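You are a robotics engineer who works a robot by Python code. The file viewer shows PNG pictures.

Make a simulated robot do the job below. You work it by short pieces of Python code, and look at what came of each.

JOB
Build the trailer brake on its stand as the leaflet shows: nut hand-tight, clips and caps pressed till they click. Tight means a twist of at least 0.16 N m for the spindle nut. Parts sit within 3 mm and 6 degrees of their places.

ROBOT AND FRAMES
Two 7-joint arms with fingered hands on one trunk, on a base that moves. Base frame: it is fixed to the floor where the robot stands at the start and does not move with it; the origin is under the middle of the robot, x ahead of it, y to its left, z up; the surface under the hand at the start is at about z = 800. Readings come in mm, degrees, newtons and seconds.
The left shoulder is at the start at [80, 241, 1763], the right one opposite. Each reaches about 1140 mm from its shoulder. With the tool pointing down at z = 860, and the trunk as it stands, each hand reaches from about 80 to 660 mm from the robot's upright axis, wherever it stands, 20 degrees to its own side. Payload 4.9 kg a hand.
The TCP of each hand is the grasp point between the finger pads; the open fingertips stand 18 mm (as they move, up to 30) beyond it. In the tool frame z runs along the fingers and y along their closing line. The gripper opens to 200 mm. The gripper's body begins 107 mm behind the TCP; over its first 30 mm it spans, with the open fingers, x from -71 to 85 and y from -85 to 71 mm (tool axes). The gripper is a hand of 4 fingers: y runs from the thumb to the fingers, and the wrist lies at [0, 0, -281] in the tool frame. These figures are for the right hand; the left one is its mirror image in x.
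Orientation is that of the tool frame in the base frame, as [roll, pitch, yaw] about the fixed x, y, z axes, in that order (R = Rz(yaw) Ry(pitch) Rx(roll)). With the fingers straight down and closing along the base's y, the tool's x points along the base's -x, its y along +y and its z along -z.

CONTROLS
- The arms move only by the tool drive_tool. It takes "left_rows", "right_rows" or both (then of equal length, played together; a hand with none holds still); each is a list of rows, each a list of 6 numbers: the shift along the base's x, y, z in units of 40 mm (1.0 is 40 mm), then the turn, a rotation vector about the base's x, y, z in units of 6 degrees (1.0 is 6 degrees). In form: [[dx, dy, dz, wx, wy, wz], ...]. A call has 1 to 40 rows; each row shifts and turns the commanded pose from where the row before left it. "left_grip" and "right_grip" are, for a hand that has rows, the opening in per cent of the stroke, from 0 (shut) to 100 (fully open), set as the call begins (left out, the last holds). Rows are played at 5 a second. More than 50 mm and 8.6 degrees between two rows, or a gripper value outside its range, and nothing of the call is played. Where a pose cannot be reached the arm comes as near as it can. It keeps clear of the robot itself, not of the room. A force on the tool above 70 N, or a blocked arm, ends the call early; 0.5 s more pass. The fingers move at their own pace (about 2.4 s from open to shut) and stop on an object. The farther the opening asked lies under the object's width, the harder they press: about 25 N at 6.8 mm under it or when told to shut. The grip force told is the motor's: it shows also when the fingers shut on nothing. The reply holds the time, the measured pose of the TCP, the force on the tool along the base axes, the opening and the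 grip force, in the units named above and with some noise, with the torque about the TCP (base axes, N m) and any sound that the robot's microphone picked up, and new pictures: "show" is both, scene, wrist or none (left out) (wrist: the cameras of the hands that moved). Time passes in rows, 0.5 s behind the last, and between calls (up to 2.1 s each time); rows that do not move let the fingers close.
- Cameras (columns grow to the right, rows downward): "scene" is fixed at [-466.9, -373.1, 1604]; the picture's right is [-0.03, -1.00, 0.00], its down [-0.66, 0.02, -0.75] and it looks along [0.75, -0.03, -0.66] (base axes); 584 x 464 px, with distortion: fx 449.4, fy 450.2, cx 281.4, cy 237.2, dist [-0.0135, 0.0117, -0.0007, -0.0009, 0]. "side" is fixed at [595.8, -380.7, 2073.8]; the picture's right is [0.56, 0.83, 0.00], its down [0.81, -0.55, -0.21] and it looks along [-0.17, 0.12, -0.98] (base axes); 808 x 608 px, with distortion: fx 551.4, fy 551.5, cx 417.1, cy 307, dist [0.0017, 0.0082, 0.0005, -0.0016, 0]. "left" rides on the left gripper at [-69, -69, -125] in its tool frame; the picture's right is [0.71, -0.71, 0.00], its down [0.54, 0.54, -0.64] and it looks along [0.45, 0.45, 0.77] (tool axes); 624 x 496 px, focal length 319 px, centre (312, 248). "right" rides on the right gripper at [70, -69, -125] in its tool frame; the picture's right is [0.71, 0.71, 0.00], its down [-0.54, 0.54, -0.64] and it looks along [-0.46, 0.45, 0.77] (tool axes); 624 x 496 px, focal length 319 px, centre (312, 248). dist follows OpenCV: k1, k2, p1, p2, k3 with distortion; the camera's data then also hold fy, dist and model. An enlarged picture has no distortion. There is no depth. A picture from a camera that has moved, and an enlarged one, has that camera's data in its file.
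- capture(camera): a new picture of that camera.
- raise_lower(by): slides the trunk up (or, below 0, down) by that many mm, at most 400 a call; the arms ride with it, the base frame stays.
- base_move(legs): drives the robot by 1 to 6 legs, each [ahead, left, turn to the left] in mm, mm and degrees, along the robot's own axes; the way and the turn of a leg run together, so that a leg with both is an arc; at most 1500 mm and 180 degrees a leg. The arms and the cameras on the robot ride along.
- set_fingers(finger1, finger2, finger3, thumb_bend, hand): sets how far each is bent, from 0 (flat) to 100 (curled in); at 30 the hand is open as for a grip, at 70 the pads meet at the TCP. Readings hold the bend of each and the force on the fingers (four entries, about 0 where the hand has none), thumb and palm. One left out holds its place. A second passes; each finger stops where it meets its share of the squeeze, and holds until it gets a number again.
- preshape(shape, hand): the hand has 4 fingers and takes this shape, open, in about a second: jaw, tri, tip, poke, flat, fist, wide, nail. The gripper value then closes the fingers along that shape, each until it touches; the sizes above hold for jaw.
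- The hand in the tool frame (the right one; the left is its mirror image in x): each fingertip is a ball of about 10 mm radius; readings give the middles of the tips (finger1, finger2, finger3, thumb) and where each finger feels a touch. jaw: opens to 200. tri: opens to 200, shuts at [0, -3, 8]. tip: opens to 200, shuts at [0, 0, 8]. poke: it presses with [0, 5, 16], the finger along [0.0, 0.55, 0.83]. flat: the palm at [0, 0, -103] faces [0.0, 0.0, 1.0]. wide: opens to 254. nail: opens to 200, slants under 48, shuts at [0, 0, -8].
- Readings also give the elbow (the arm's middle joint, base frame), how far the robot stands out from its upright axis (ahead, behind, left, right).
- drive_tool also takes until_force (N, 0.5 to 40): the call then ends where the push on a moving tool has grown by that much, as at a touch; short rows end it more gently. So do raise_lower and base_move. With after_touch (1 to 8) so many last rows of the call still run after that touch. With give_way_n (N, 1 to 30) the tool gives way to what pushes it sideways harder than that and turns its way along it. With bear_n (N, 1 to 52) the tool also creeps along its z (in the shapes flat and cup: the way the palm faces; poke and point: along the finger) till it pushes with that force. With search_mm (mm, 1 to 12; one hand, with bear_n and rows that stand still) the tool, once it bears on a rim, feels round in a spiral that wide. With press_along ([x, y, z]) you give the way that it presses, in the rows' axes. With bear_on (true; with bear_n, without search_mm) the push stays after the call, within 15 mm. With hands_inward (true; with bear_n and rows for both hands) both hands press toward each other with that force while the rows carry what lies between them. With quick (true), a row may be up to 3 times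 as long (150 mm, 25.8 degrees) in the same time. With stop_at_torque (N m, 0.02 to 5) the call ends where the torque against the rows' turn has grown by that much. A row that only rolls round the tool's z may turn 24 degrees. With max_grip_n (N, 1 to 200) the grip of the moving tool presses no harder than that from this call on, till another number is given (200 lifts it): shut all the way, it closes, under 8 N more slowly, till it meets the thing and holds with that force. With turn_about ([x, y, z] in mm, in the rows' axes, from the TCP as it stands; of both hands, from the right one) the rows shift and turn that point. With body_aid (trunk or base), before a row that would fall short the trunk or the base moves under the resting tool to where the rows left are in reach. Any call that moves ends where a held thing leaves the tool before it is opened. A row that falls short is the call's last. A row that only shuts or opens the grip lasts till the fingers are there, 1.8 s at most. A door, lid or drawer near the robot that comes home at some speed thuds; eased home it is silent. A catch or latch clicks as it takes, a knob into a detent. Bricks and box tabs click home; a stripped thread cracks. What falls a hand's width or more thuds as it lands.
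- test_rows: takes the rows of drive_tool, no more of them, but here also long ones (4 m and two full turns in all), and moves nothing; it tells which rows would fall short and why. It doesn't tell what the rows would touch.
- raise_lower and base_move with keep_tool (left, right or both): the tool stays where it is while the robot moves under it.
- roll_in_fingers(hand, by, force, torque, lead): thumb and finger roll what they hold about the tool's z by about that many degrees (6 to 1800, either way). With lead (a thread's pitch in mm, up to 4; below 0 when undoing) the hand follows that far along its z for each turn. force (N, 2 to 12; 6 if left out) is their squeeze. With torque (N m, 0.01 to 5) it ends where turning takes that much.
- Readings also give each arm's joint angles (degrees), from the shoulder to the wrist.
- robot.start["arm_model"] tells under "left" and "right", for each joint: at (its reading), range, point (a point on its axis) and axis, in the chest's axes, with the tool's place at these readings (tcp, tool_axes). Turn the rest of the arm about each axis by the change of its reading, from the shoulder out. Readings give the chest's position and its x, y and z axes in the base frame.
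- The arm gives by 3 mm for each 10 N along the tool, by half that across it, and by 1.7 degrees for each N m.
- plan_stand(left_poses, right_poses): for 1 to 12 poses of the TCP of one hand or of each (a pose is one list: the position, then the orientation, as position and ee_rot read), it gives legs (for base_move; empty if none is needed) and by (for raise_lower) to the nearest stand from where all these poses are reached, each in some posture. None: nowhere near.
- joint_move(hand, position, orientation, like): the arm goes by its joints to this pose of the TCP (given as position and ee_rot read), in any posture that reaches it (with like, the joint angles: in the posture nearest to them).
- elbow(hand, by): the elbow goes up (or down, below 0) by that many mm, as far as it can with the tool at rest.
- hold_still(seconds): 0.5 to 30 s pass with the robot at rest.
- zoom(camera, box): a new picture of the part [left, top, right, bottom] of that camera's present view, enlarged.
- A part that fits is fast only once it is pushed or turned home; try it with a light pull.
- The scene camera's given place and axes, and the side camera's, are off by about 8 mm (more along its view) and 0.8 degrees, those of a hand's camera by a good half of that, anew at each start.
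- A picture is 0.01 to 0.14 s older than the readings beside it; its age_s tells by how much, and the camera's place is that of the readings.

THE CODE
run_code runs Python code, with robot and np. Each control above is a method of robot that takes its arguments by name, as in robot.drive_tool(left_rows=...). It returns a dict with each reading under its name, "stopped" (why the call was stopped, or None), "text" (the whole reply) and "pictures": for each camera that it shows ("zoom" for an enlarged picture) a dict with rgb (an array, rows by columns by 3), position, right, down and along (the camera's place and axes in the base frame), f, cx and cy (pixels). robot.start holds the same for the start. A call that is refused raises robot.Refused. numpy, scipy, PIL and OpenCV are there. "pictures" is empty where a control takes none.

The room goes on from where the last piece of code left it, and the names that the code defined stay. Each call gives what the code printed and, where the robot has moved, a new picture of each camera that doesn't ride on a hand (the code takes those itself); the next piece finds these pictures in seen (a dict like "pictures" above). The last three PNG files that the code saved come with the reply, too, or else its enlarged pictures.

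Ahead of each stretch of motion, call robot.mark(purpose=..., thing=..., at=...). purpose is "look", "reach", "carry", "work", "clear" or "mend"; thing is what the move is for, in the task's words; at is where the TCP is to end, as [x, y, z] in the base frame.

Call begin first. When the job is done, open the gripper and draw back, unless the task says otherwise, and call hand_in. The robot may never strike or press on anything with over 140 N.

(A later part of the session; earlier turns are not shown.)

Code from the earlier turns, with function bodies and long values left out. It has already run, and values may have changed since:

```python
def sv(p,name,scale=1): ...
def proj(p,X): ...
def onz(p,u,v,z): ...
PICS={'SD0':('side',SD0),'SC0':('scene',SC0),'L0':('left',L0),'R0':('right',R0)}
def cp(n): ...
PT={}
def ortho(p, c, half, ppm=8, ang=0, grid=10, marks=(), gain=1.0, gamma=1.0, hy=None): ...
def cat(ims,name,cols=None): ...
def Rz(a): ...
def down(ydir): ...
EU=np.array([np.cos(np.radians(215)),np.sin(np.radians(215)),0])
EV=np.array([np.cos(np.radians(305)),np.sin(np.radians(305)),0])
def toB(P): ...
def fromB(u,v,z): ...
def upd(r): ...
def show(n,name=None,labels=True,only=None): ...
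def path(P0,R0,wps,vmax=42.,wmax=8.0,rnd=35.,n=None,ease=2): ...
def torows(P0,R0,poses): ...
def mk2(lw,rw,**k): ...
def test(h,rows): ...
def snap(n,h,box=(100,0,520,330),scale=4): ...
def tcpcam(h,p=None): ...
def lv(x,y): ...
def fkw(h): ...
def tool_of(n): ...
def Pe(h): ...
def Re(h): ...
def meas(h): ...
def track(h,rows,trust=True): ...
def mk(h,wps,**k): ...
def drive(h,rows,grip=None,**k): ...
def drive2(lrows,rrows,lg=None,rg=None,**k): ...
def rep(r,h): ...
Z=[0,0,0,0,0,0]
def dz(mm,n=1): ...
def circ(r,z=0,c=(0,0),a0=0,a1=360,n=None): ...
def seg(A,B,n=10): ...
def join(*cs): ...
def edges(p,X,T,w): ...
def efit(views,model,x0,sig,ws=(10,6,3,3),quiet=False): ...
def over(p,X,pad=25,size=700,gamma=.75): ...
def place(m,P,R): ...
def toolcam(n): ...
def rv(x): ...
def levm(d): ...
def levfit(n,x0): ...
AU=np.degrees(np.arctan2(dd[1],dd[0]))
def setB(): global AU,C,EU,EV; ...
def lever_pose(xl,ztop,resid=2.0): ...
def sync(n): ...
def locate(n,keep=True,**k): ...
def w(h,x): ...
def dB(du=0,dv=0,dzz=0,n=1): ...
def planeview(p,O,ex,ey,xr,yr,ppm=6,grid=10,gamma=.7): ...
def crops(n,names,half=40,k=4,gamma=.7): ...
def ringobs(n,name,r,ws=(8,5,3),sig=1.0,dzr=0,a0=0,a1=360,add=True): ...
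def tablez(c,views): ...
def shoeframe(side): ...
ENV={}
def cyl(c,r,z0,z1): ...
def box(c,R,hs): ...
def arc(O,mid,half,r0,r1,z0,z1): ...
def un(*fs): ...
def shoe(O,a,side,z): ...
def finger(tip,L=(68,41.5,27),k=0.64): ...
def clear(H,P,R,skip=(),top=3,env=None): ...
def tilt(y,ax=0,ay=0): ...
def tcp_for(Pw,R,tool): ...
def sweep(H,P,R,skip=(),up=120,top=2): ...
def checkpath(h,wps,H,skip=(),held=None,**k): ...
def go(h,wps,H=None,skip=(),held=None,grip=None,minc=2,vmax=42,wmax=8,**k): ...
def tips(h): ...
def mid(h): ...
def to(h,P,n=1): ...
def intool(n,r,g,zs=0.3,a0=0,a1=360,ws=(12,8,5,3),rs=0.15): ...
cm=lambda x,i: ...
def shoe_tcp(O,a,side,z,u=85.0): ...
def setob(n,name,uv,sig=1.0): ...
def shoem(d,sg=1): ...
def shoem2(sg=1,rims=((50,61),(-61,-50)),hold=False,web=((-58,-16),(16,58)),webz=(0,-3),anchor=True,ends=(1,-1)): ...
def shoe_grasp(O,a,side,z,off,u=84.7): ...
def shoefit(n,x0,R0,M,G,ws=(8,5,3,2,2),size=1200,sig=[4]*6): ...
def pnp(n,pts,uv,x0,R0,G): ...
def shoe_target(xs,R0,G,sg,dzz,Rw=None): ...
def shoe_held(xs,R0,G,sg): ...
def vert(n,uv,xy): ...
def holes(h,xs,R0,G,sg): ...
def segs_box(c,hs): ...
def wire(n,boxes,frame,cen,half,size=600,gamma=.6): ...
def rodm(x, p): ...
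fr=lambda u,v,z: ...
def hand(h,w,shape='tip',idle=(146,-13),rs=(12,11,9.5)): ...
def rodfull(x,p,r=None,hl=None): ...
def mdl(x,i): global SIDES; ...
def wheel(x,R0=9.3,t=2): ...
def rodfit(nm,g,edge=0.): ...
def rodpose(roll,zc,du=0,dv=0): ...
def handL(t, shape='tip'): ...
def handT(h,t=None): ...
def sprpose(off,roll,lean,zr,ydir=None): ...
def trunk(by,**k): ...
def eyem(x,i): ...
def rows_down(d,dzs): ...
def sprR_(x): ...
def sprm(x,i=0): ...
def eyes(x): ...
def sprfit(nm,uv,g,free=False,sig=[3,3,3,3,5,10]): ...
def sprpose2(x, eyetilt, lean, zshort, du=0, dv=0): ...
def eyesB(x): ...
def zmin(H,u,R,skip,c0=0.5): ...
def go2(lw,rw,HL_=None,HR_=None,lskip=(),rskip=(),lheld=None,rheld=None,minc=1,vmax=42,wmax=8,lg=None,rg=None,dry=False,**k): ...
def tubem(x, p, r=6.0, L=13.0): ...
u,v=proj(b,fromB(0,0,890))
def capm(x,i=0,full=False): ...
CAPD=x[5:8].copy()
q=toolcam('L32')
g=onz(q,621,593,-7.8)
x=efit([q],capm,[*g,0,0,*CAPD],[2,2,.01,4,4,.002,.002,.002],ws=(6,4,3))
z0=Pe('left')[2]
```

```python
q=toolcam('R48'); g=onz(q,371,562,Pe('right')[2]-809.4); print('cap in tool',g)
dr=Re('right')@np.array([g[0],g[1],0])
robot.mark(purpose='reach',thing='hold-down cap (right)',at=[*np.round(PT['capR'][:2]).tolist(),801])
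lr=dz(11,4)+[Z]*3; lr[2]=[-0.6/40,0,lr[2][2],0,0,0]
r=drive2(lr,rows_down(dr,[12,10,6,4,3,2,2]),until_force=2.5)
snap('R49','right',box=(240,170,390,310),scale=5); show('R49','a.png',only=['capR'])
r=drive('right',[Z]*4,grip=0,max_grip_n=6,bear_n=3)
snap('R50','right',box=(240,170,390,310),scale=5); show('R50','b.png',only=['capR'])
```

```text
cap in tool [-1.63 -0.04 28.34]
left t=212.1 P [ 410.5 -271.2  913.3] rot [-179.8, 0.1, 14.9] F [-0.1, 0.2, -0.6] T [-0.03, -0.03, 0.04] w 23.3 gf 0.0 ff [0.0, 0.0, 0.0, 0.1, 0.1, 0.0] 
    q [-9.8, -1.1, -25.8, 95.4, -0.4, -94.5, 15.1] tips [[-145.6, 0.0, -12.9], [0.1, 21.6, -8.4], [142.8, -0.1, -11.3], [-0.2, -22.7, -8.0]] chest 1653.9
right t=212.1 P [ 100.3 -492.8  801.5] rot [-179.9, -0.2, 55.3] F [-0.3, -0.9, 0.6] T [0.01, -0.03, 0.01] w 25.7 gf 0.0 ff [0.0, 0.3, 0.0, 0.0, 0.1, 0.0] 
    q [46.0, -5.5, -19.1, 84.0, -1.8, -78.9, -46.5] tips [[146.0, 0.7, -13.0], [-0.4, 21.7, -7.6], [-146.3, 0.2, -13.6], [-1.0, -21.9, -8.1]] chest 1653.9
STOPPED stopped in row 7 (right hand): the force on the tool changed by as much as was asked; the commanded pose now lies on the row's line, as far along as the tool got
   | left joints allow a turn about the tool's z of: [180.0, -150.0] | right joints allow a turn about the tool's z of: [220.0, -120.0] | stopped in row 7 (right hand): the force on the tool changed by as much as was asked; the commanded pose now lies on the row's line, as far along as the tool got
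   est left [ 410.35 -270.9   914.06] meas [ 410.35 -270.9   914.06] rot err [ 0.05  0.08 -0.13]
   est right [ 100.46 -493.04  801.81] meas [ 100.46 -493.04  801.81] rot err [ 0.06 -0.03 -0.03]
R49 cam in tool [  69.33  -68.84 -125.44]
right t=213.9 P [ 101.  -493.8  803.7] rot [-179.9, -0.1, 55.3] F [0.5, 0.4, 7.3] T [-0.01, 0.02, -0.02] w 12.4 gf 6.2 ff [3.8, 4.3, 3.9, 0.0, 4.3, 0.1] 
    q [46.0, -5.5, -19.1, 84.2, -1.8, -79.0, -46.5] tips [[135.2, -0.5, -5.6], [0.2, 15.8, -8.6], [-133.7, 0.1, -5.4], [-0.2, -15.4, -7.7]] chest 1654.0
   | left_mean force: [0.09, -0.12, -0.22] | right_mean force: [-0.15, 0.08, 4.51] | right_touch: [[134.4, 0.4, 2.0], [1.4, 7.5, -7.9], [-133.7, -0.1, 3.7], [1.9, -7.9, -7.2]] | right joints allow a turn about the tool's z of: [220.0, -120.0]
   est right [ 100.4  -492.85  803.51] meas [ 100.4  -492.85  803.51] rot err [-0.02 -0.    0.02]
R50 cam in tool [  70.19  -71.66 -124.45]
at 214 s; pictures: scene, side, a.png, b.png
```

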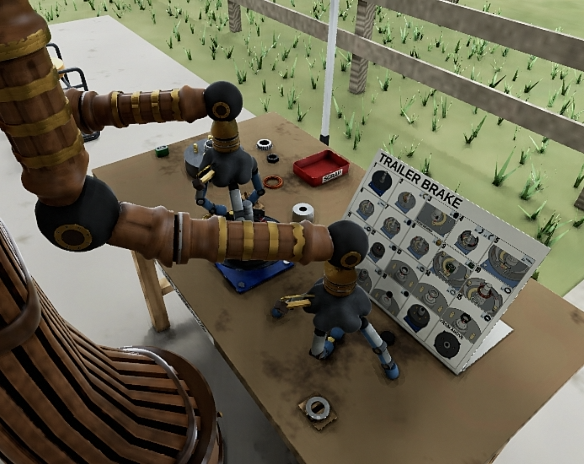

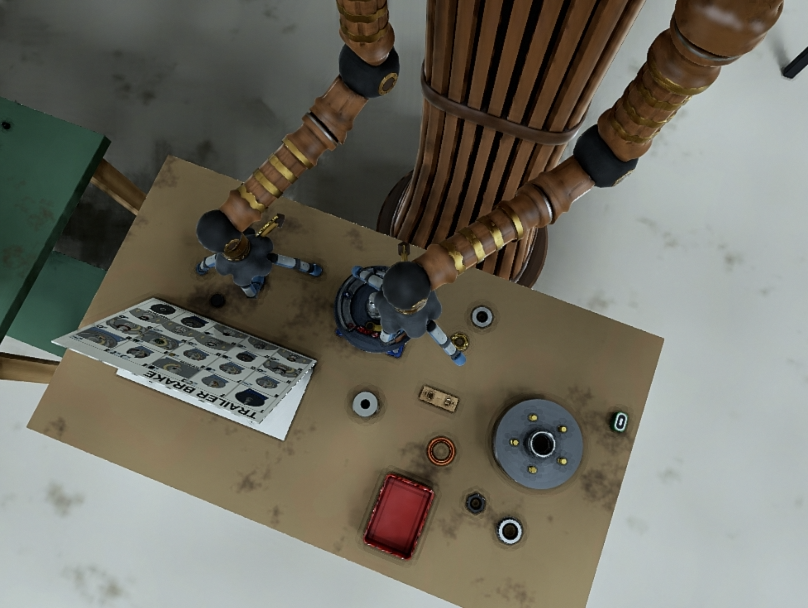

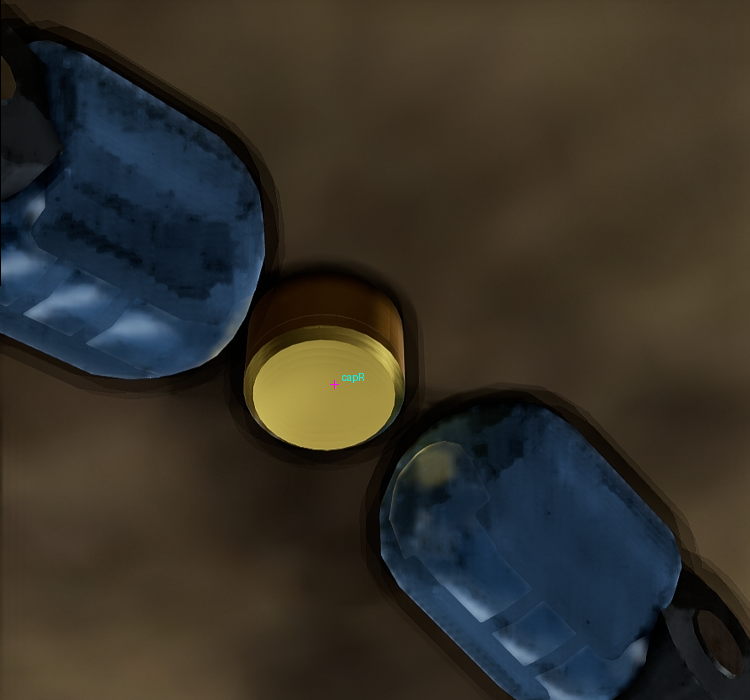

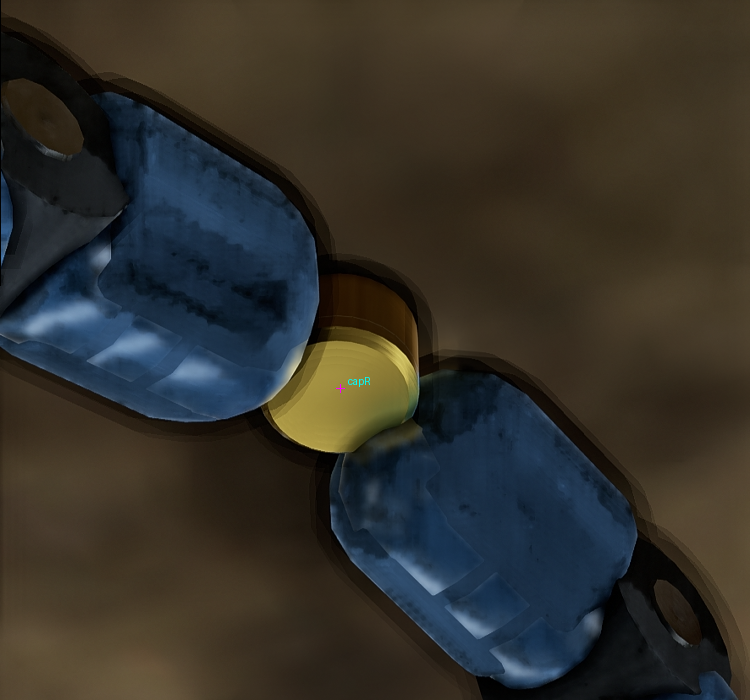

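```python
r=drive2([Z]*6,[[0,0,z/40,0,0,0] for z in(4,6,8,16,24,20)],lg=0)
robot.mark(purpose='work',thing='hold-down cap (left)',at=fromB(-72,0,905).round().tolist())
r=drive('left',dz(-15,10),until_force=22)
snap('L36','left',box=(240,160,390,300),scale=5); show('L36','a.png',only=['holdL'])
```

```text
left t=215.7 P [ 410.5 -271.2  913.3] rot [-179.8, 0.1, 14.9] F [0.0, -0.6, 0.0] T [-0.04, 0.01, 0.0] w 0.0 gf 25.7 ff [0.1, 0.0, 0.1, 0.0, 0.0, 0.1] 
    q [-9.8, -1.1, -25.8, 95.4, -0.4, -94.5, 15.1] tips [[-132.0, 0.2, -3.3], [-0.3, 6.3, -7.1], [132.3, -0.2, -3.2], [-0.1, -7.0, -8.8]] chest 1653.9
right t=215.7 P [ 100.  -493.4  878.5] rot [-179.9, -0.1, 55.3] F [0.0, -0.4, -0.3] T [-0.03, -0.04, 0.0] w 12.1 gf 2.9 ff [0.0, 3.6, 0.0, 0.1, 3.7, 0.0] 
    q [45.2, -7.5, -18.0, 96.9, -2.3, -89.6, -47.2] tips [[125.0, -0.2, 1.3], [-0.8, 16.1, -8.1], [-125.1, 0.3, 0.7], [-0.2, -15.4, -7.7]] chest 1653.9
   | right_touch: [-, [1.1, 8.6, -6.9], -, [1.8, -7.4, -7.0]] | left joints allow a turn about the tool's z of: [180.0, -150.0] | right joints allow a turn about the tool's z of: [220.0, -120.0]
   est left [ 410.35 -270.92  914.06] meas [ 410.35 -270.95  914.06] rot err [ 0.05  0.08 -0.13]
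   est right [ 100.68 -492.98  878.89] meas [ 100.68 -492.98  878.89] rot err [-0.03 -0.03  0.01]
left t=218.6 P [ 412.5 -273.2  908.9] rot [179.7, 0.2, 15.0] F [0.0, 0.0, 4.7] T [-0.01, -0.02, -0.03] w 0.0 gf 24.9 ff [0.1, 0.1, 0.0, 0.0, 0.0, 0.0] 
    q [-9.9, -1.2, -25.7, 94.7, -0.5, -93.2, 15.0] tips [[-115.5, 0.0, 5.7], [0.2, 5.9, -8.9], [115.5, -0.2, 5.7], [-0.1, -7.0, -8.8]] chest 1653.8
STOPPED stopped in row 10 (left hand): the force on the tool changed by as much as was asked; the commanded pose now lies on the row's line, as far along as the tool got
   | right_touch: [-, [1.7, 8.3, -7.4], -, [2.0, -7.4, -7.2]] | left joints allow a turn about the tool's z of: [180.0, -150.0] | heard: snap | stopped in row 10 (left hand): the force on the tool changed by as much as was asked; the commanded pose now lies on the row's line, as far along as the tool got
   est left [ 411.56 -272.26  908.43] meas [ 411.56 -272.26  908.43] rot err [-0.45  0.05 -0.04]
L36 cam in tool [ -70.67  -71.8  -123.93]
at 219 s; pictures: scene, side, a.png
```

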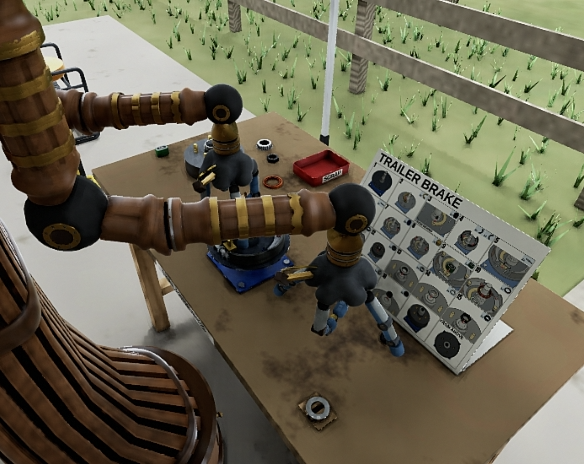

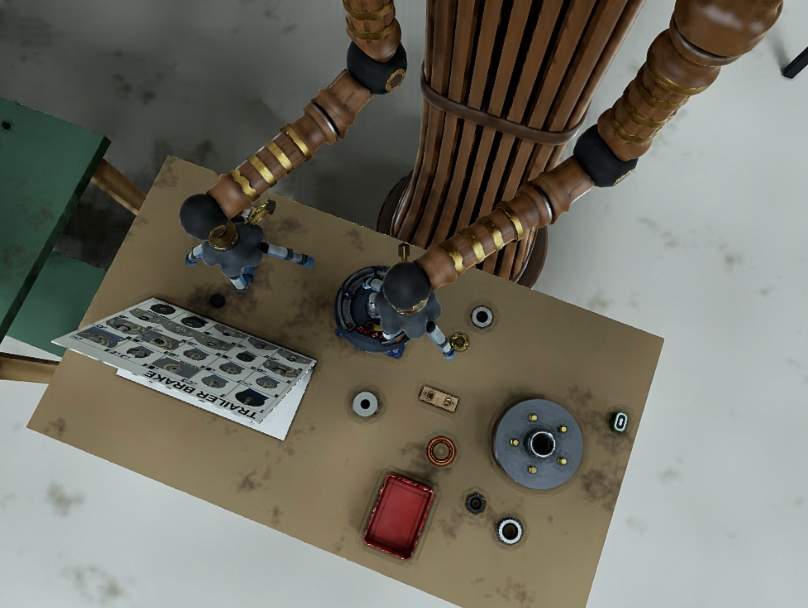

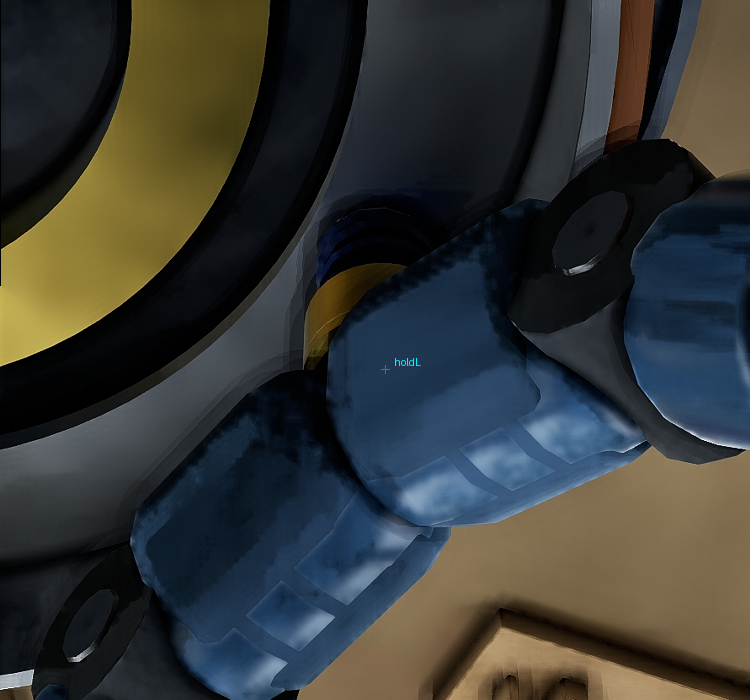

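```python
ENV['capL']=cyl(fromB(-72,0,0),8,896,906.8); ENV.pop('capR',None)
snap('R51','right',box=(255,190,359,272),scale=6); q=toolcam('R51')
A0,A1,B0,B1=-60,220,310,370
g=onz(q,*((np.array([341,397])/5+[240,170]-[255,190])*6),-7.8)
x=efit([q],capm,[*g,0,0,*CAPD],[2,2,.01,4,4,.002,.002,.002],ws=(8,5,3)); over(q,capm(x)[0],pad=25,size=500).save('c.png')
cbR=x[:3]+[0,0,9.9]; print(cbR)
robot.mark(purpose='carry',thing='hold-down cap (right)',at=fromB(72,0,903).round().tolist())
RpR=down(AU+110); PpR=tcp_for(fromB(72,0,909.5),RpR,cbR)
rw=[(fromB(250,5,930),None),(fromB(100,5,945),None),(PpR+[0,0,14],RpR),(PpR,None)]
P0=Pe('left'); RgL=down(AU+90)
lw=[(P0+[0,0,42]-EU*5,None),(fromB(-250,-20,960),None),(fromB(-520,10,945),RgL),(np.array([*PT['magnet'][:2],885.]),None)]
HLm=hand('left',62,'tip',idle=[(146,-13),(116,6)])
checkpath('left',lw,handT('left'),skip=('capL','holdL'))
go2(lw,rw,HLm,handT('right'),lskip=('capL','holdL','shoeL','sprL'),rheld=np.array([[-1,.5,-3.,5]]),vmax=44,dry=True)
```

```text
R51 cam in tool [  70.93  -68.98 -125.53]
fit [ 2.27  0.33 -7.8   1.44  0.23  7.06  8.08  9.9 ] med res 0.33
[2.27 0.33 2.1 ]
path 17 rows [(6.2, 'spindle', 'a', 0), (9.4, 'shoeL', 'thn', 0), (13.7, 'sprL', 'thn', 0), (15.1, 'shoeR', 'an', 0)]
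path 16 rows [(5.9, 'spindle', '-x', 0), (14.4, 'shoeR', '-x', 0), (14.6, 'ancL', 'f2', 0), (16.4, 'spring', 'f2', 0)]
path 9 rows [(6.2, 'holdR', 'held', 8), (7.4, 'shoeR', 'thn', 8), (8.0, 'shoeL', 'an', 8), (10.1, 'spindle', 'a', 8)]
hands apart 105 16 rows every row is in reach
at 219 s; pictures: scene, side, c.png
```

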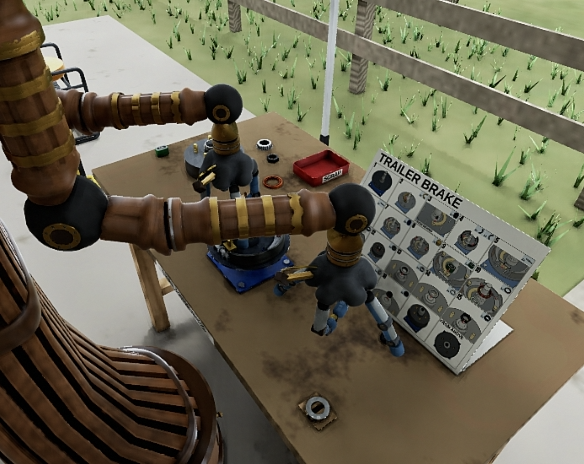

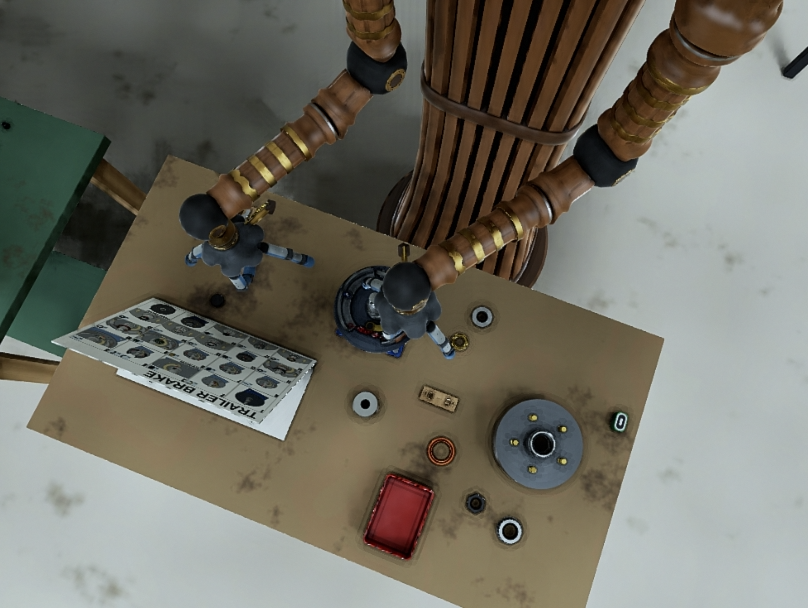

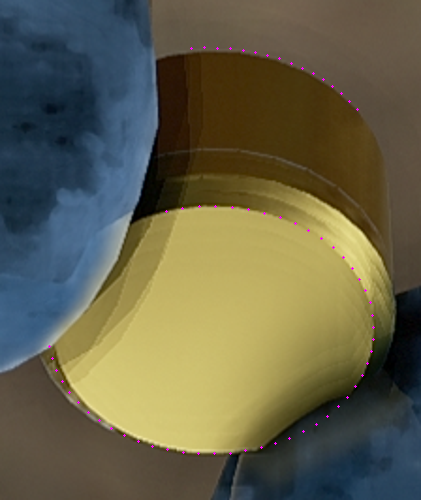

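```python
cbR=np.array([2.15,0.35,2.1]); PpR=tcp_for(fromB(72,0,909.5),RpR,cbR)
rw=[(fromB(250,5,930),None),(fromB(100,5,945),None),(PpR+[0,0,14],RpR),(PpR,None)]
r=go2(lw,rw,HLm,handT('right'),lskip=('capL','holdL','shoeL','sprL'),rheld=np.array([[2,.5,-3.,5]]),vmax=44,lg=31)
snap('R52','right',box=(150,10,500,370),scale=4); show('R52','a.png',only=['ancL','ancR','holdL','holdR','cliptop','stub1','stub2','dust','tabcorner','baseA','boltF'])
snap('L37','left',box=(230,80,400,260),scale=5); show('L37','b.png',only=['magnet'])
```

```text
path 16 rows [(5.9, 'spindle', '-x', 0), (14.4, 'shoeR', '-x', 0), (14.6, 'ancL', 'f2', 0), (16.4, 'spring', 'f2', 0)]
path 9 rows [(6.2, 'holdR', 'held', 8), (7.4, 'shoeR', 'thn', 8), (8.0, 'shoeL', 'an', 8), (10.2, 'spindle', 'a', 8)]
hands apart 105 16 rows every row is in reach
left t=222.2 P [863.    0.8 881.9] rot [-179.6, 0.2, 34.7] F [-0.2, -0.2, 0.8] T [0.0, -0.01, 0.04] w 61.9 gf 0.1 ff [0.0, 0.1, 0.0, 0.0, 0.1, 0.0] 
    q [17.5, 3.6, 16.3, 86.1, -1.2, -89.9, -34.6] tips [[-146.1, -0.2, -13.0], [0.4, 40.8, 2.1], [147.1, -0.2, -13.0], [0.4, -41.0, 2.5]] chest 1652.5
right t=222.2 P [ 291.8 -354.8  912.2] rot [179.9, -0.2, 54.7] F [0.9, -0.4, -1.1] T [-0.01, -0.03, 0.02] w 11.8 gf 2.5 ff [0.0, 2.6, 0.0, 0.0, 2.4, 0.1] 
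    q [34.8, -15.1, -35.6, 105.4, -8.5, -92.9, -19.9] tips [[130.8, 0.9, -2.1], [-0.4, 15.5, -7.7], [-131.2, 0.3, -1.7], [-0.2, -15.4, -7.7]] chest 1652.5
   | right_touch: [-, [1.5, 8.0, -6.8], -, [1.7, -6.4, -7.0]] | left joints allow a turn about the tool's z of: [130.0, -200.0] | right joints allow a turn about the tool's z of: [240.0, -160.0]
   est left [862.71   1.47 882.07] meas [862.71   1.47 882.07] rot err [ 0.27  0.33 -0.18]
   est right [ 291.77 -354.42  912.04] meas [ 292.34 -354.28  912.33] rot err [ 0.06 -0.23 -0.14]
R52 cam in tool [  70.79  -69.32 -125.07]
L37 cam in tool [ -69.33  -70.72 -125.17]
at 222 s; pictures: scene, side, a.png, b.png
```

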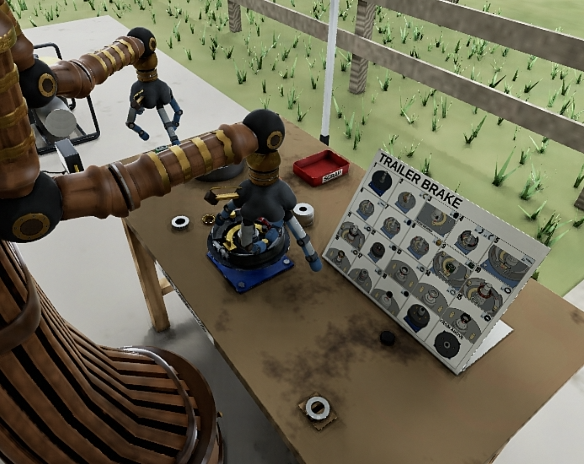

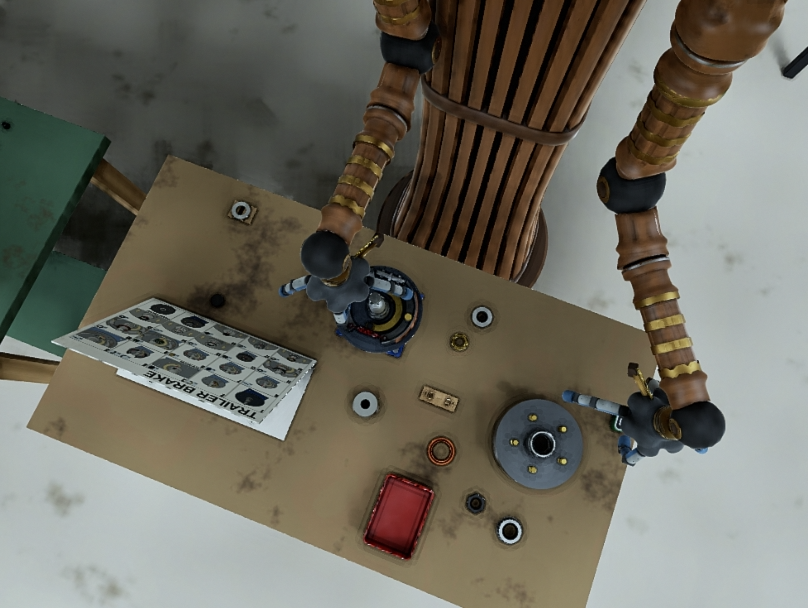

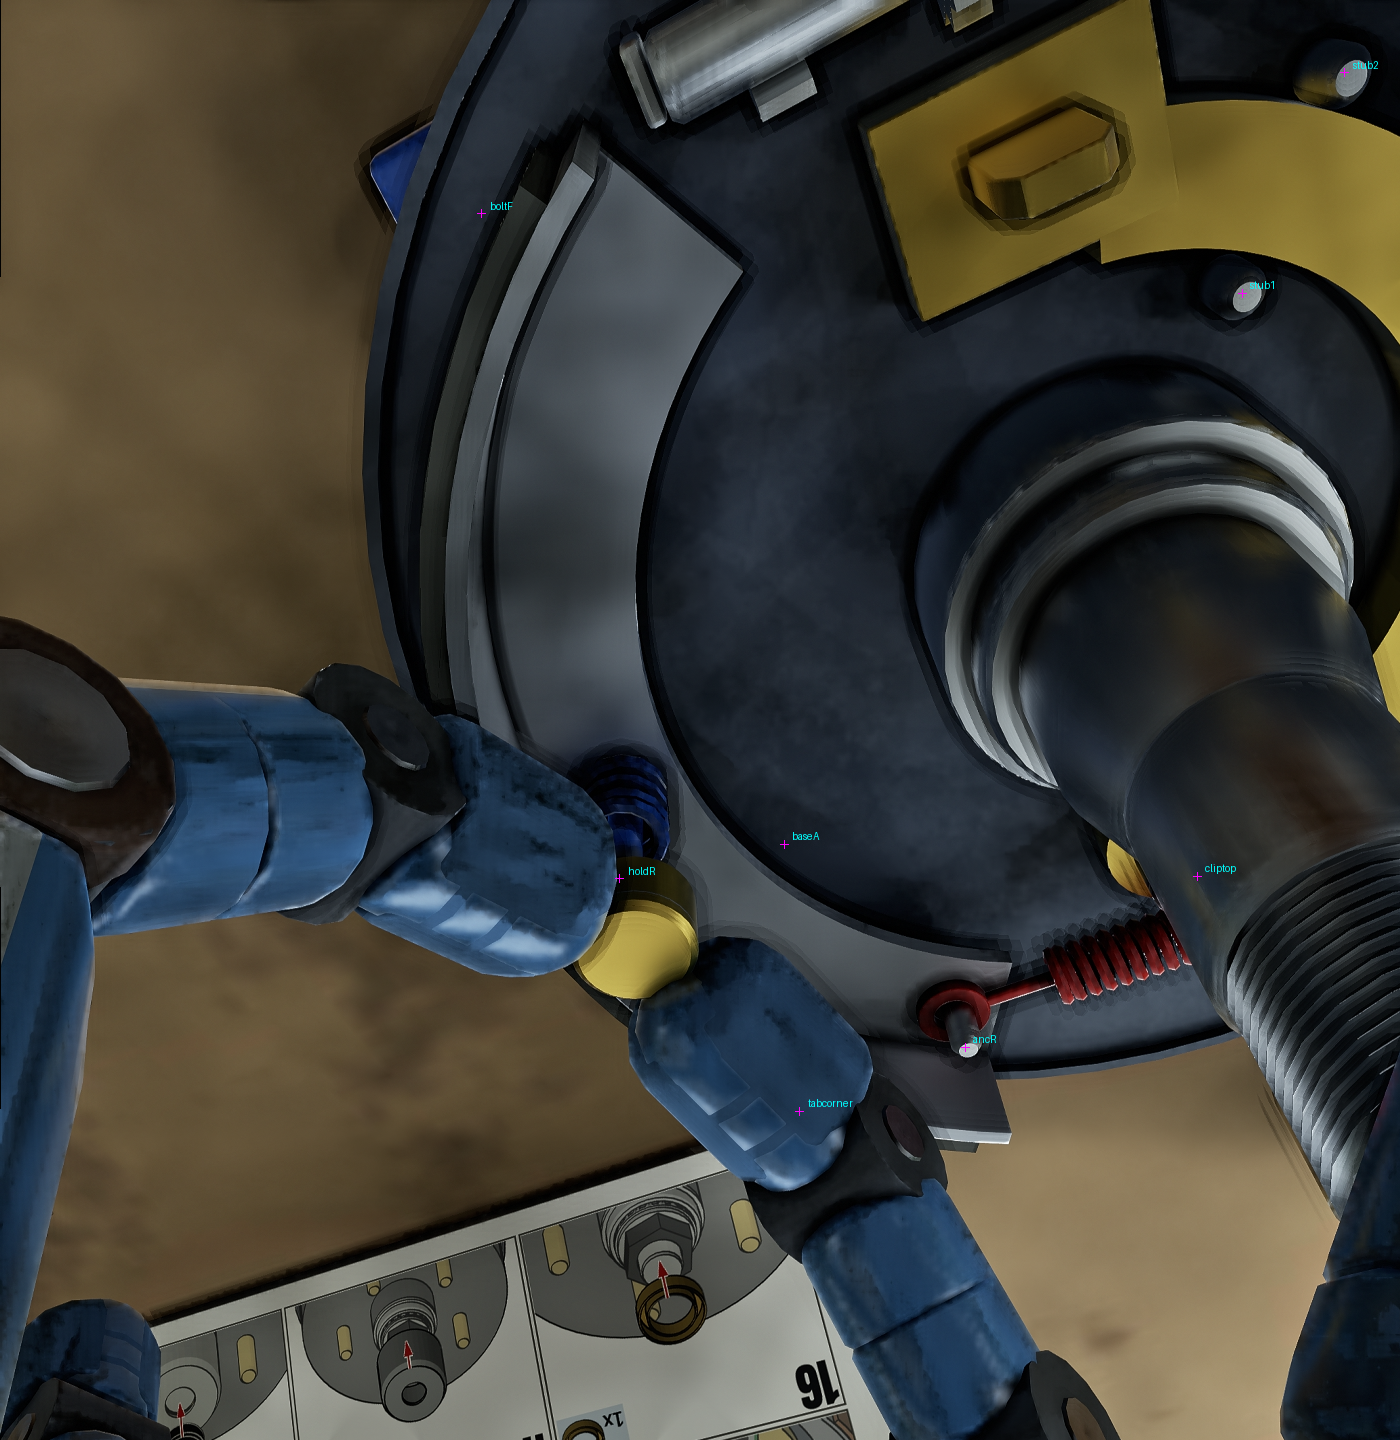

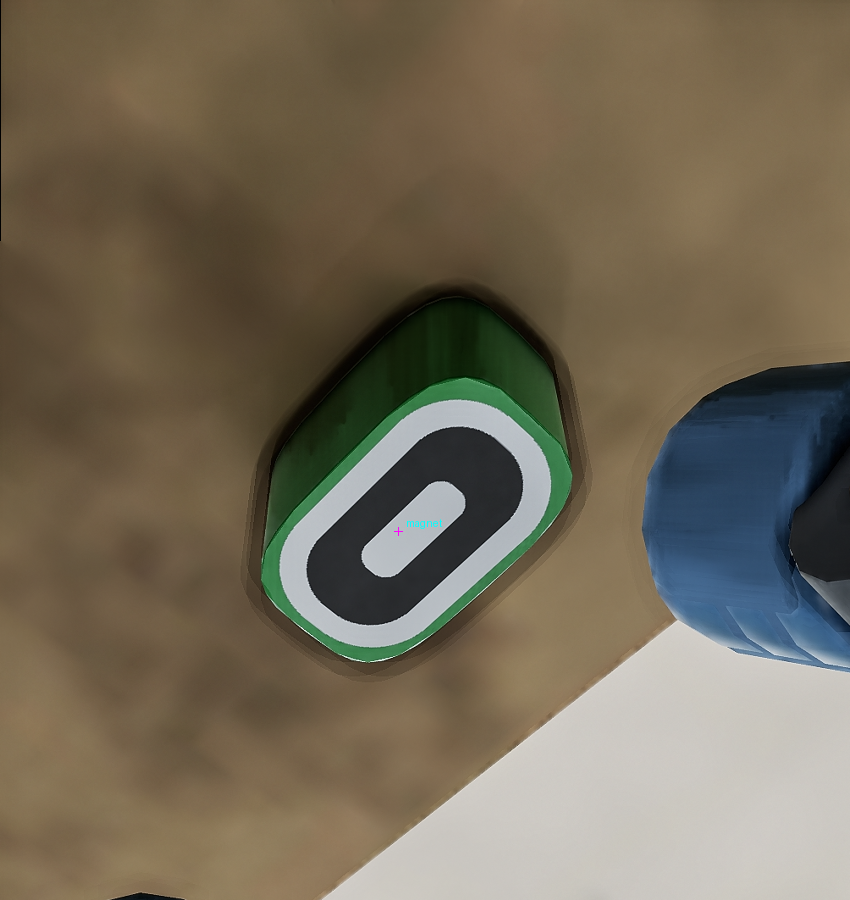

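```python
locate('R52',ancR=(968.5,1050,.5),stub1=(1247,297,.7),stub2=(1351,77.5,.7))
q=toolcam('R52'); g=onz(q,635,953,-7.8)
A0,A1,B0,B1=-60,220,310,370
x=efit([q],capm,[*g,0,0,*CAPD],[2,2,.01,4,4,.002,.002,.002],ws=(6,4,3))
print('cap bottom',toB(w('right',x[:3]+[0,0,9.9])))
p=cp('R52'); print('pin px',proj(p,PT['holdR']-[0,0,5]))
I1=crops('R52',['holdR'],half=80,k=4,gamma=.45)[0]
def rrect(a,b,r,z=0,n=14):
    L=[seg((-a+r,s*b,z),(a-r,s*b,z),n) for s in(-1,1)]+[seg((s*a,-b+r,z),(s*a,b-r,z),5) for s in(-1,1) if b-r>1]
    L+=[circ(r,z,(sx*(a-r),sy*(b-r)),a0,a0+90,8) for sx,sy,a0 in((1,1,0),(-1,1,90),(-1,-1,180),(1,-1,270))]
    return join(*L)
p=cp('L37')
I2=ortho(p,np.array([*PT['magnet'][:2],827.2]),32,ppm=10,ang=AU,grid=5)
cat([I1,I2],'a.png')
```

```text
locate R52 [-0.54 -0.4  -0.05 -0.    0.   -0.06] res [ 0.1  0.1  0.5  0.2 -0.7 -0.3]
sync right by [0.53 0.89 0.2 ] [ 0.   -0.22 -0.06]
fit [ 1.88  0.33 -7.8   1.77 -0.2   7.06  8.08  9.9 ] med res 0.28
cap bottom [ 70.47  -0.02 910.15]
pin px [624.14 859.95]
at 222 s; pictures: a.png
```

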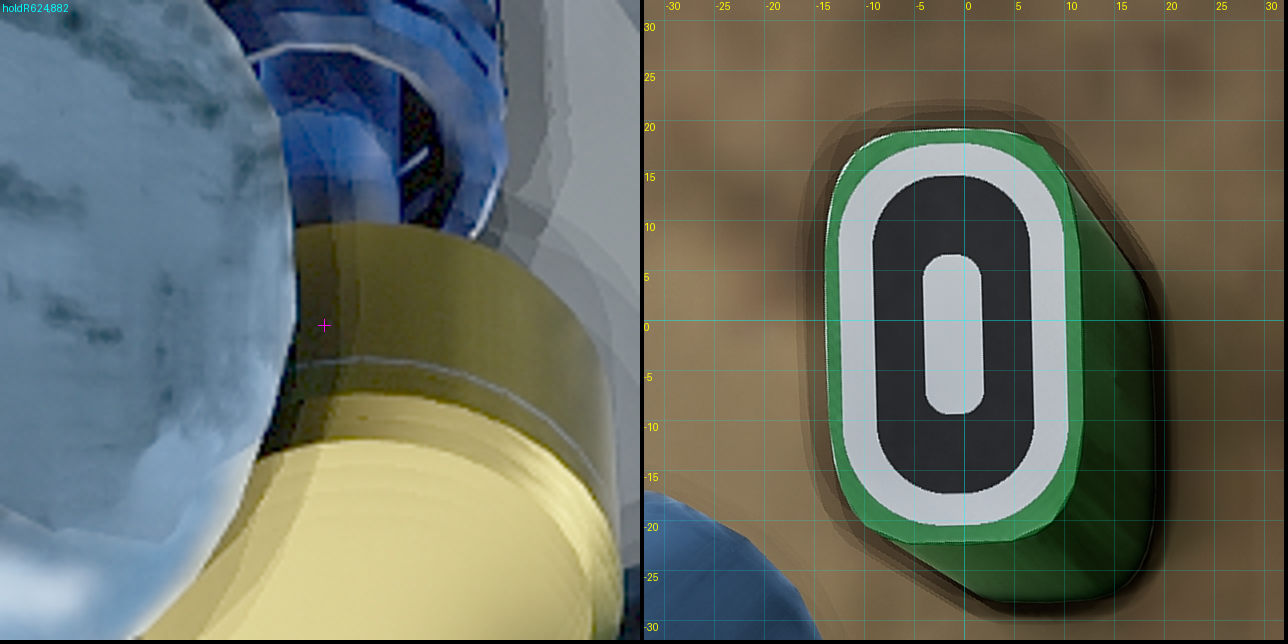

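```python
Mc=np.array([*PT['magnet'][:2],826.5])-1.1*EU-1.4*EV
Ht=hand('left',41,'tip',idle=[(146,-13)])
for z in(903,905,907,909): print(z,clear(Ht,fromB(0.5,-53,z),down(AU),top=4),clear(hand('left',50,'tip',idle=[(146,-13)]),fromB(0.5,-53,z),down(AU),top=2))
RgL=down(AU+91); G=np.array([Mc[0],Mc[1],827.5]); print(sweep(hand('left',54,'tip',idle=[(146,-13)]),G,RgL,skip=('magnet',),top=3))
r=upd(robot.set_fingers(hand='left',finger2=59,thumb_bend=59)); rep(r,'left')
z0=Pe('right')[2]
r=drive2(mk('left',[(G+[0,0,14],RgL)],n=6),dB(1.5,0,-2.5,1)+dz(-8.0,5),until_force=1.5)
print(Pe('right')[2]-z0)
snap('R53','right',box=(240,160,390,300),scale=5); show('R53','a.png',only=['x'])
snap('L38','left',box=(210,100,420,300),scale=4); show('L38','b.png',only=['magnet'])
```

```text
903 [(0.8, 'shoeL', 'thn'), (0.9, 'shoeR', 'f2n'), (5.7, 'stub2', 'thn'), (7.3, 'lever', 'thn')] [(0.5, 'shoeR', 'f2n'), (0.7, 'shoeL', 'thn')]
905 [(2.8, 'shoeL', 'thn'), (2.8, 'shoeR', 'f2n'), (7.6, 'stub2', 'thn'), (9.0, 'lever', 'thn')] [(2.5, 'shoeR', 'f2n'), (2.7, 'shoeL', 'thn')]
907 [(4.8, 'shoeL', 'thn'), (4.8, 'shoeR', 'f2n'), (9.5, 'stub2', 'thn'), (10.7, 'lever', 'thn')] [(4.3, 'shoeR', 'f2'), (4.7, 'shoeL', 'thn')]
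909 [(6.8, 'shoeL', 'thn'), (6.8, 'shoeR', 'f2n'), (11.5, 'stub2', 'thn'), (12.5, 'forks', 'f2n')] [(5.6, 'shoeR', 'f2'), (6.7, 'shoeL', 'thn')]
[(5.2, 'drum', '-x'), (7.9, 'table', 'f2n'), (216.1, 'holder', '-xn')]
left t=223.2 P [862.9   1.  881.4] rot [-179.6, 0.1, 34.7] F [-1.0, -0.5, 0.4] T [-0.03, 0.01, 0.01] w 137.1 gf 0.1 ff [0.0, 0.1, 0.1, 0.0, 0.0, 0.0] 
    q [17.5, 3.5, 16.3, 86.2, -1.2, -89.7, -34.5] tips [[-146.1, -0.2, -13.0], [-0.1, 36.1, 8.1], [147.1, -0.2, -13.0], [-0.1, -37.7, 8.3]] chest 1652.5
   | left_mean force: [0.13, 0.17, 0.02] | right_mean force: [-0.09, 0.14, 0.12] | right_touch: [-, [1.9, 8.2, -6.9], -, [1.7, -8.0, -7.1]]
left t=225.4 P [863.    1.1 848.4] rot [-179.7, -0.4, 35.7] F [-0.2, 0.0, -0.4] T [0.0, 0.04, 0.0] w 137.1 gf 0.0 ff [0.1, 0.0, 0.0, 0.0, 0.0, 0.1] 
    q [17.5, 4.0, 16.3, 80.8, -1.5, -84.6, -33.4] tips [[-146.1, -0.2, -13.0], [0.5, 36.8, 8.4], [147.1, -0.2, -13.0], [-0.1, -37.7, 8.3]] chest 1652.5
right t=225.4 P [ 289.6 -355.9  902.8] rot [179.9, -0.2, 54.7] F [0.3, 0.4, 0.7] T [0.03, 0.03, 0.01] w 12.5 gf 3.1 ff [0.0, 2.3, 0.0, 0.0, 2.8, 0.0] 
    q [34.8, -15.0, -35.3, 104.2, -8.3, -91.7, -20.1] tips [[130.8, 0.9, -2.1], [0.9, 15.7, -7.5], [-131.2, 0.3, -1.7], [-0.4, -15.4, -7.9]] chest 1652.5
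STOPPED stopped in row 6 (right hand): the force on the tool changed by as much as was asked; the commanded pose now lies on the row's line, as far along as the tool got
   | right_touch: [-, [2.4, 8.0, -6.6], -, [1.0, -10.0, -4.7]] | left joints allow a turn about the tool's z of: [140.0, -200.0] | right joints allow a turn about the tool's z of: [240.0, -160.0] | stopped in row 6 (right hand): the force on the tool changed by as much as was asked; the commanded pose now lies on the row's line, as far along as the tool got
   est left [862.26   1.1  848.24] meas [862.26   1.1  848.24] rot err [ 0.46 -0.19 -0.18]
   est right [ 290.69 -355.15  903.29] meas [ 290.69 -355.15  903.29] rot err [ 0.05  0.01 -0.07]
-8.955437356260404
R53 cam in tool [  71.83  -68.71 -125.77]
L38 cam in tool [ -70.59  -70.35 -124.53]
at 225 s; pictures: scene, side, a.png, b.png
```

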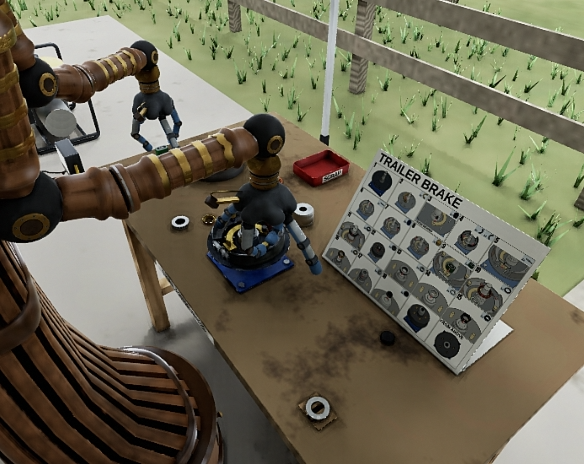

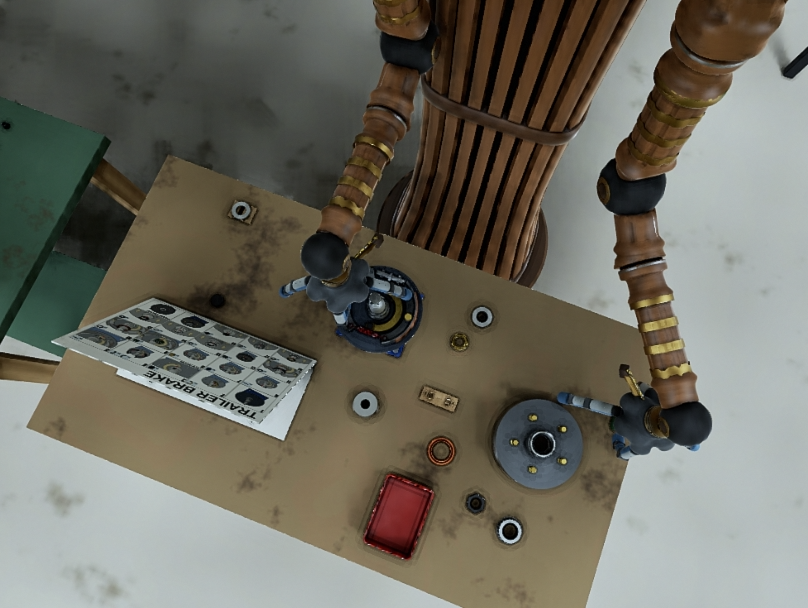

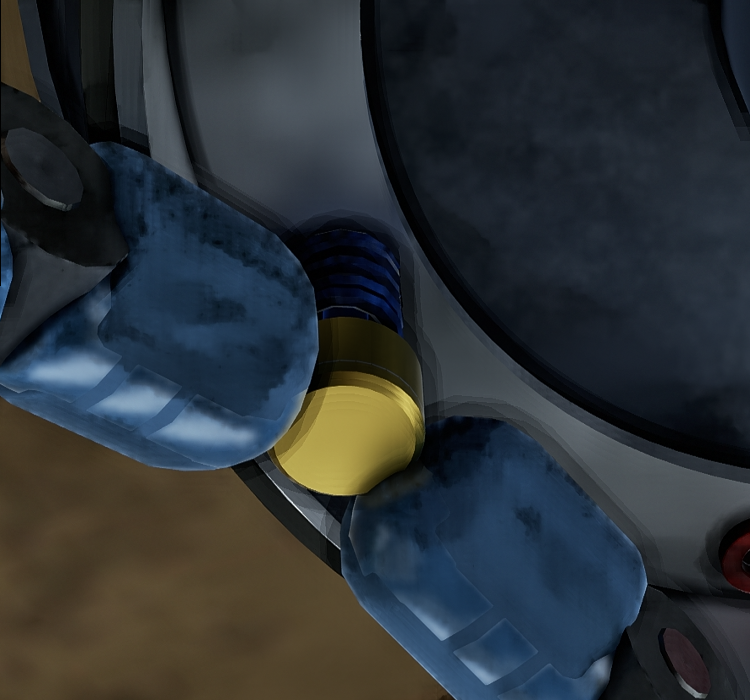

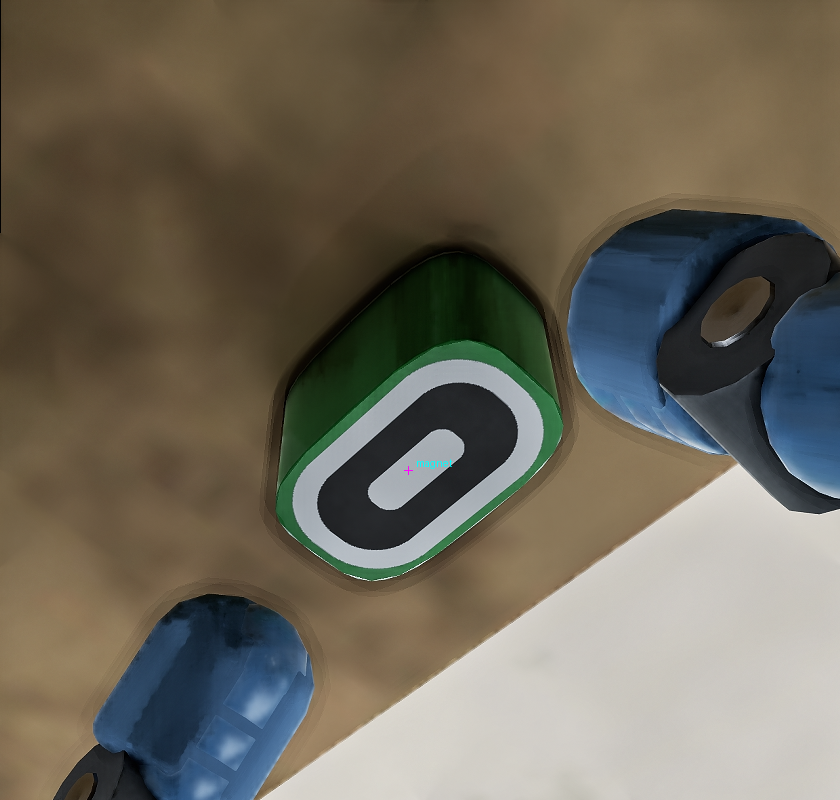

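```python
MD=[16.0,7.85,19.1,11.25]
def magm(x,i=0):
    d=x[6:10] if len(x)>6 else MD
    m=join(rrect(d[0],d[1],d[1]),rrect(d[2],d[3],d[3]))
    return place(m,np.array(x[:3]),Rz(x[3])@rv([x[4],x[5],0]))
q=toolcam('L38'); zt=Pe('left')[2]-826.8; g=onz(q,417,470,zt)
x=efit([q],magm,[*g,90,0,0,*MD],[2,2,.01,3,.01,.01,.5,.5,.5,.5],ws=(6,4,3)); MD=list(x[6:10]); over(q,magm(x)[0],pad=30,size=500).save('c.png')
d=Re('left')@np.array([x[0],x[1],0]); dy=-(x[3]-90); print(d,dy)
Rg=Rz(dy)@down(np.degrees(np.arctan2(Re('left')[1,1],Re('left')[0,1])))
G=Pe('left')+d; G[2]=827.3
robot.mark(purpose='reach',thing='magnet',at=G.round().tolist())
r=drive2(mk('left',[(Pe('left')+d-[0,0,6],Rg),(G,Rg)],n=4),[Z]*4,rg=11.5,max_grip_n=200)
snap('R54','right',box=(240,160,390,300),scale=5); show('R54','a.png',only=['x'])
snap('L39','left',box=(210,130,420,330),scale=4); show('L39','b.png',only=['magnet'])
```

```text
fit [ 0.37  1.82 21.44 89.38  0.   -0.   16.25  7.9  19.62 11.31] med res 0.20
[ 1.36 -1.26 -0.01] 0.6155479704355002
left t=226.8 P [864.2  -1.  827. ] rot [179.9, 0.0, 36.1] F [-0.8, -0.8, 0.4] T [0.03, 0.01, 0.0] w 137.1 gf 0.0 ff [0.1, 0.1, 0.1, 0.1, 0.0, 0.1] 
    q [17.8, 4.9, 16.6, 76.9, -1.4, -81.4, -33.4] tips [[-146.1, -0.2, -13.0], [0.5, 36.8, 8.4], [147.1, -0.2, -13.0], [-0.1, -37.7, 8.3]] chest 1652.5
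right t=226.8 P [ 289.6 -356.   902.8] rot [179.9, -0.2, 54.7] F [0.0, -0.4, 0.5] T [0.0, -0.02, 0.02] w 23.0 gf 0.1 ff [0.0, 0.0, 0.0, 0.0, 0.3, 0.1] 
    q [34.8, -15.0, -35.3, 104.2, -8.3, -91.7, -20.1] tips [[130.8, 0.9, -2.1], [0.6, 21.3, -8.3], [-131.2, 0.3, -1.7], [0.6, -20.5, -8.1]] chest 1652.5
   | left joints allow a turn about the tool's z of: [140.0, -200.0] | right joints allow a turn about the tool's z of: [240.0, -160.0]
   est left [863.63  -0.38 827.11] meas [863.65  -0.66 826.87] rot err [-0.06 -0.07 -0.17]
   est right [ 290.71 -355.21  903.29] meas [ 290.74 -355.29  903.28] rot err [ 0.05  0.01 -0.07]
R54 cam in tool [  71.81  -68.57 -125.77]
L39 cam in tool [ -69.95  -70.35 -124.72]
at 227 s; pictures: scene, side, c.png, a.png, b.png
```

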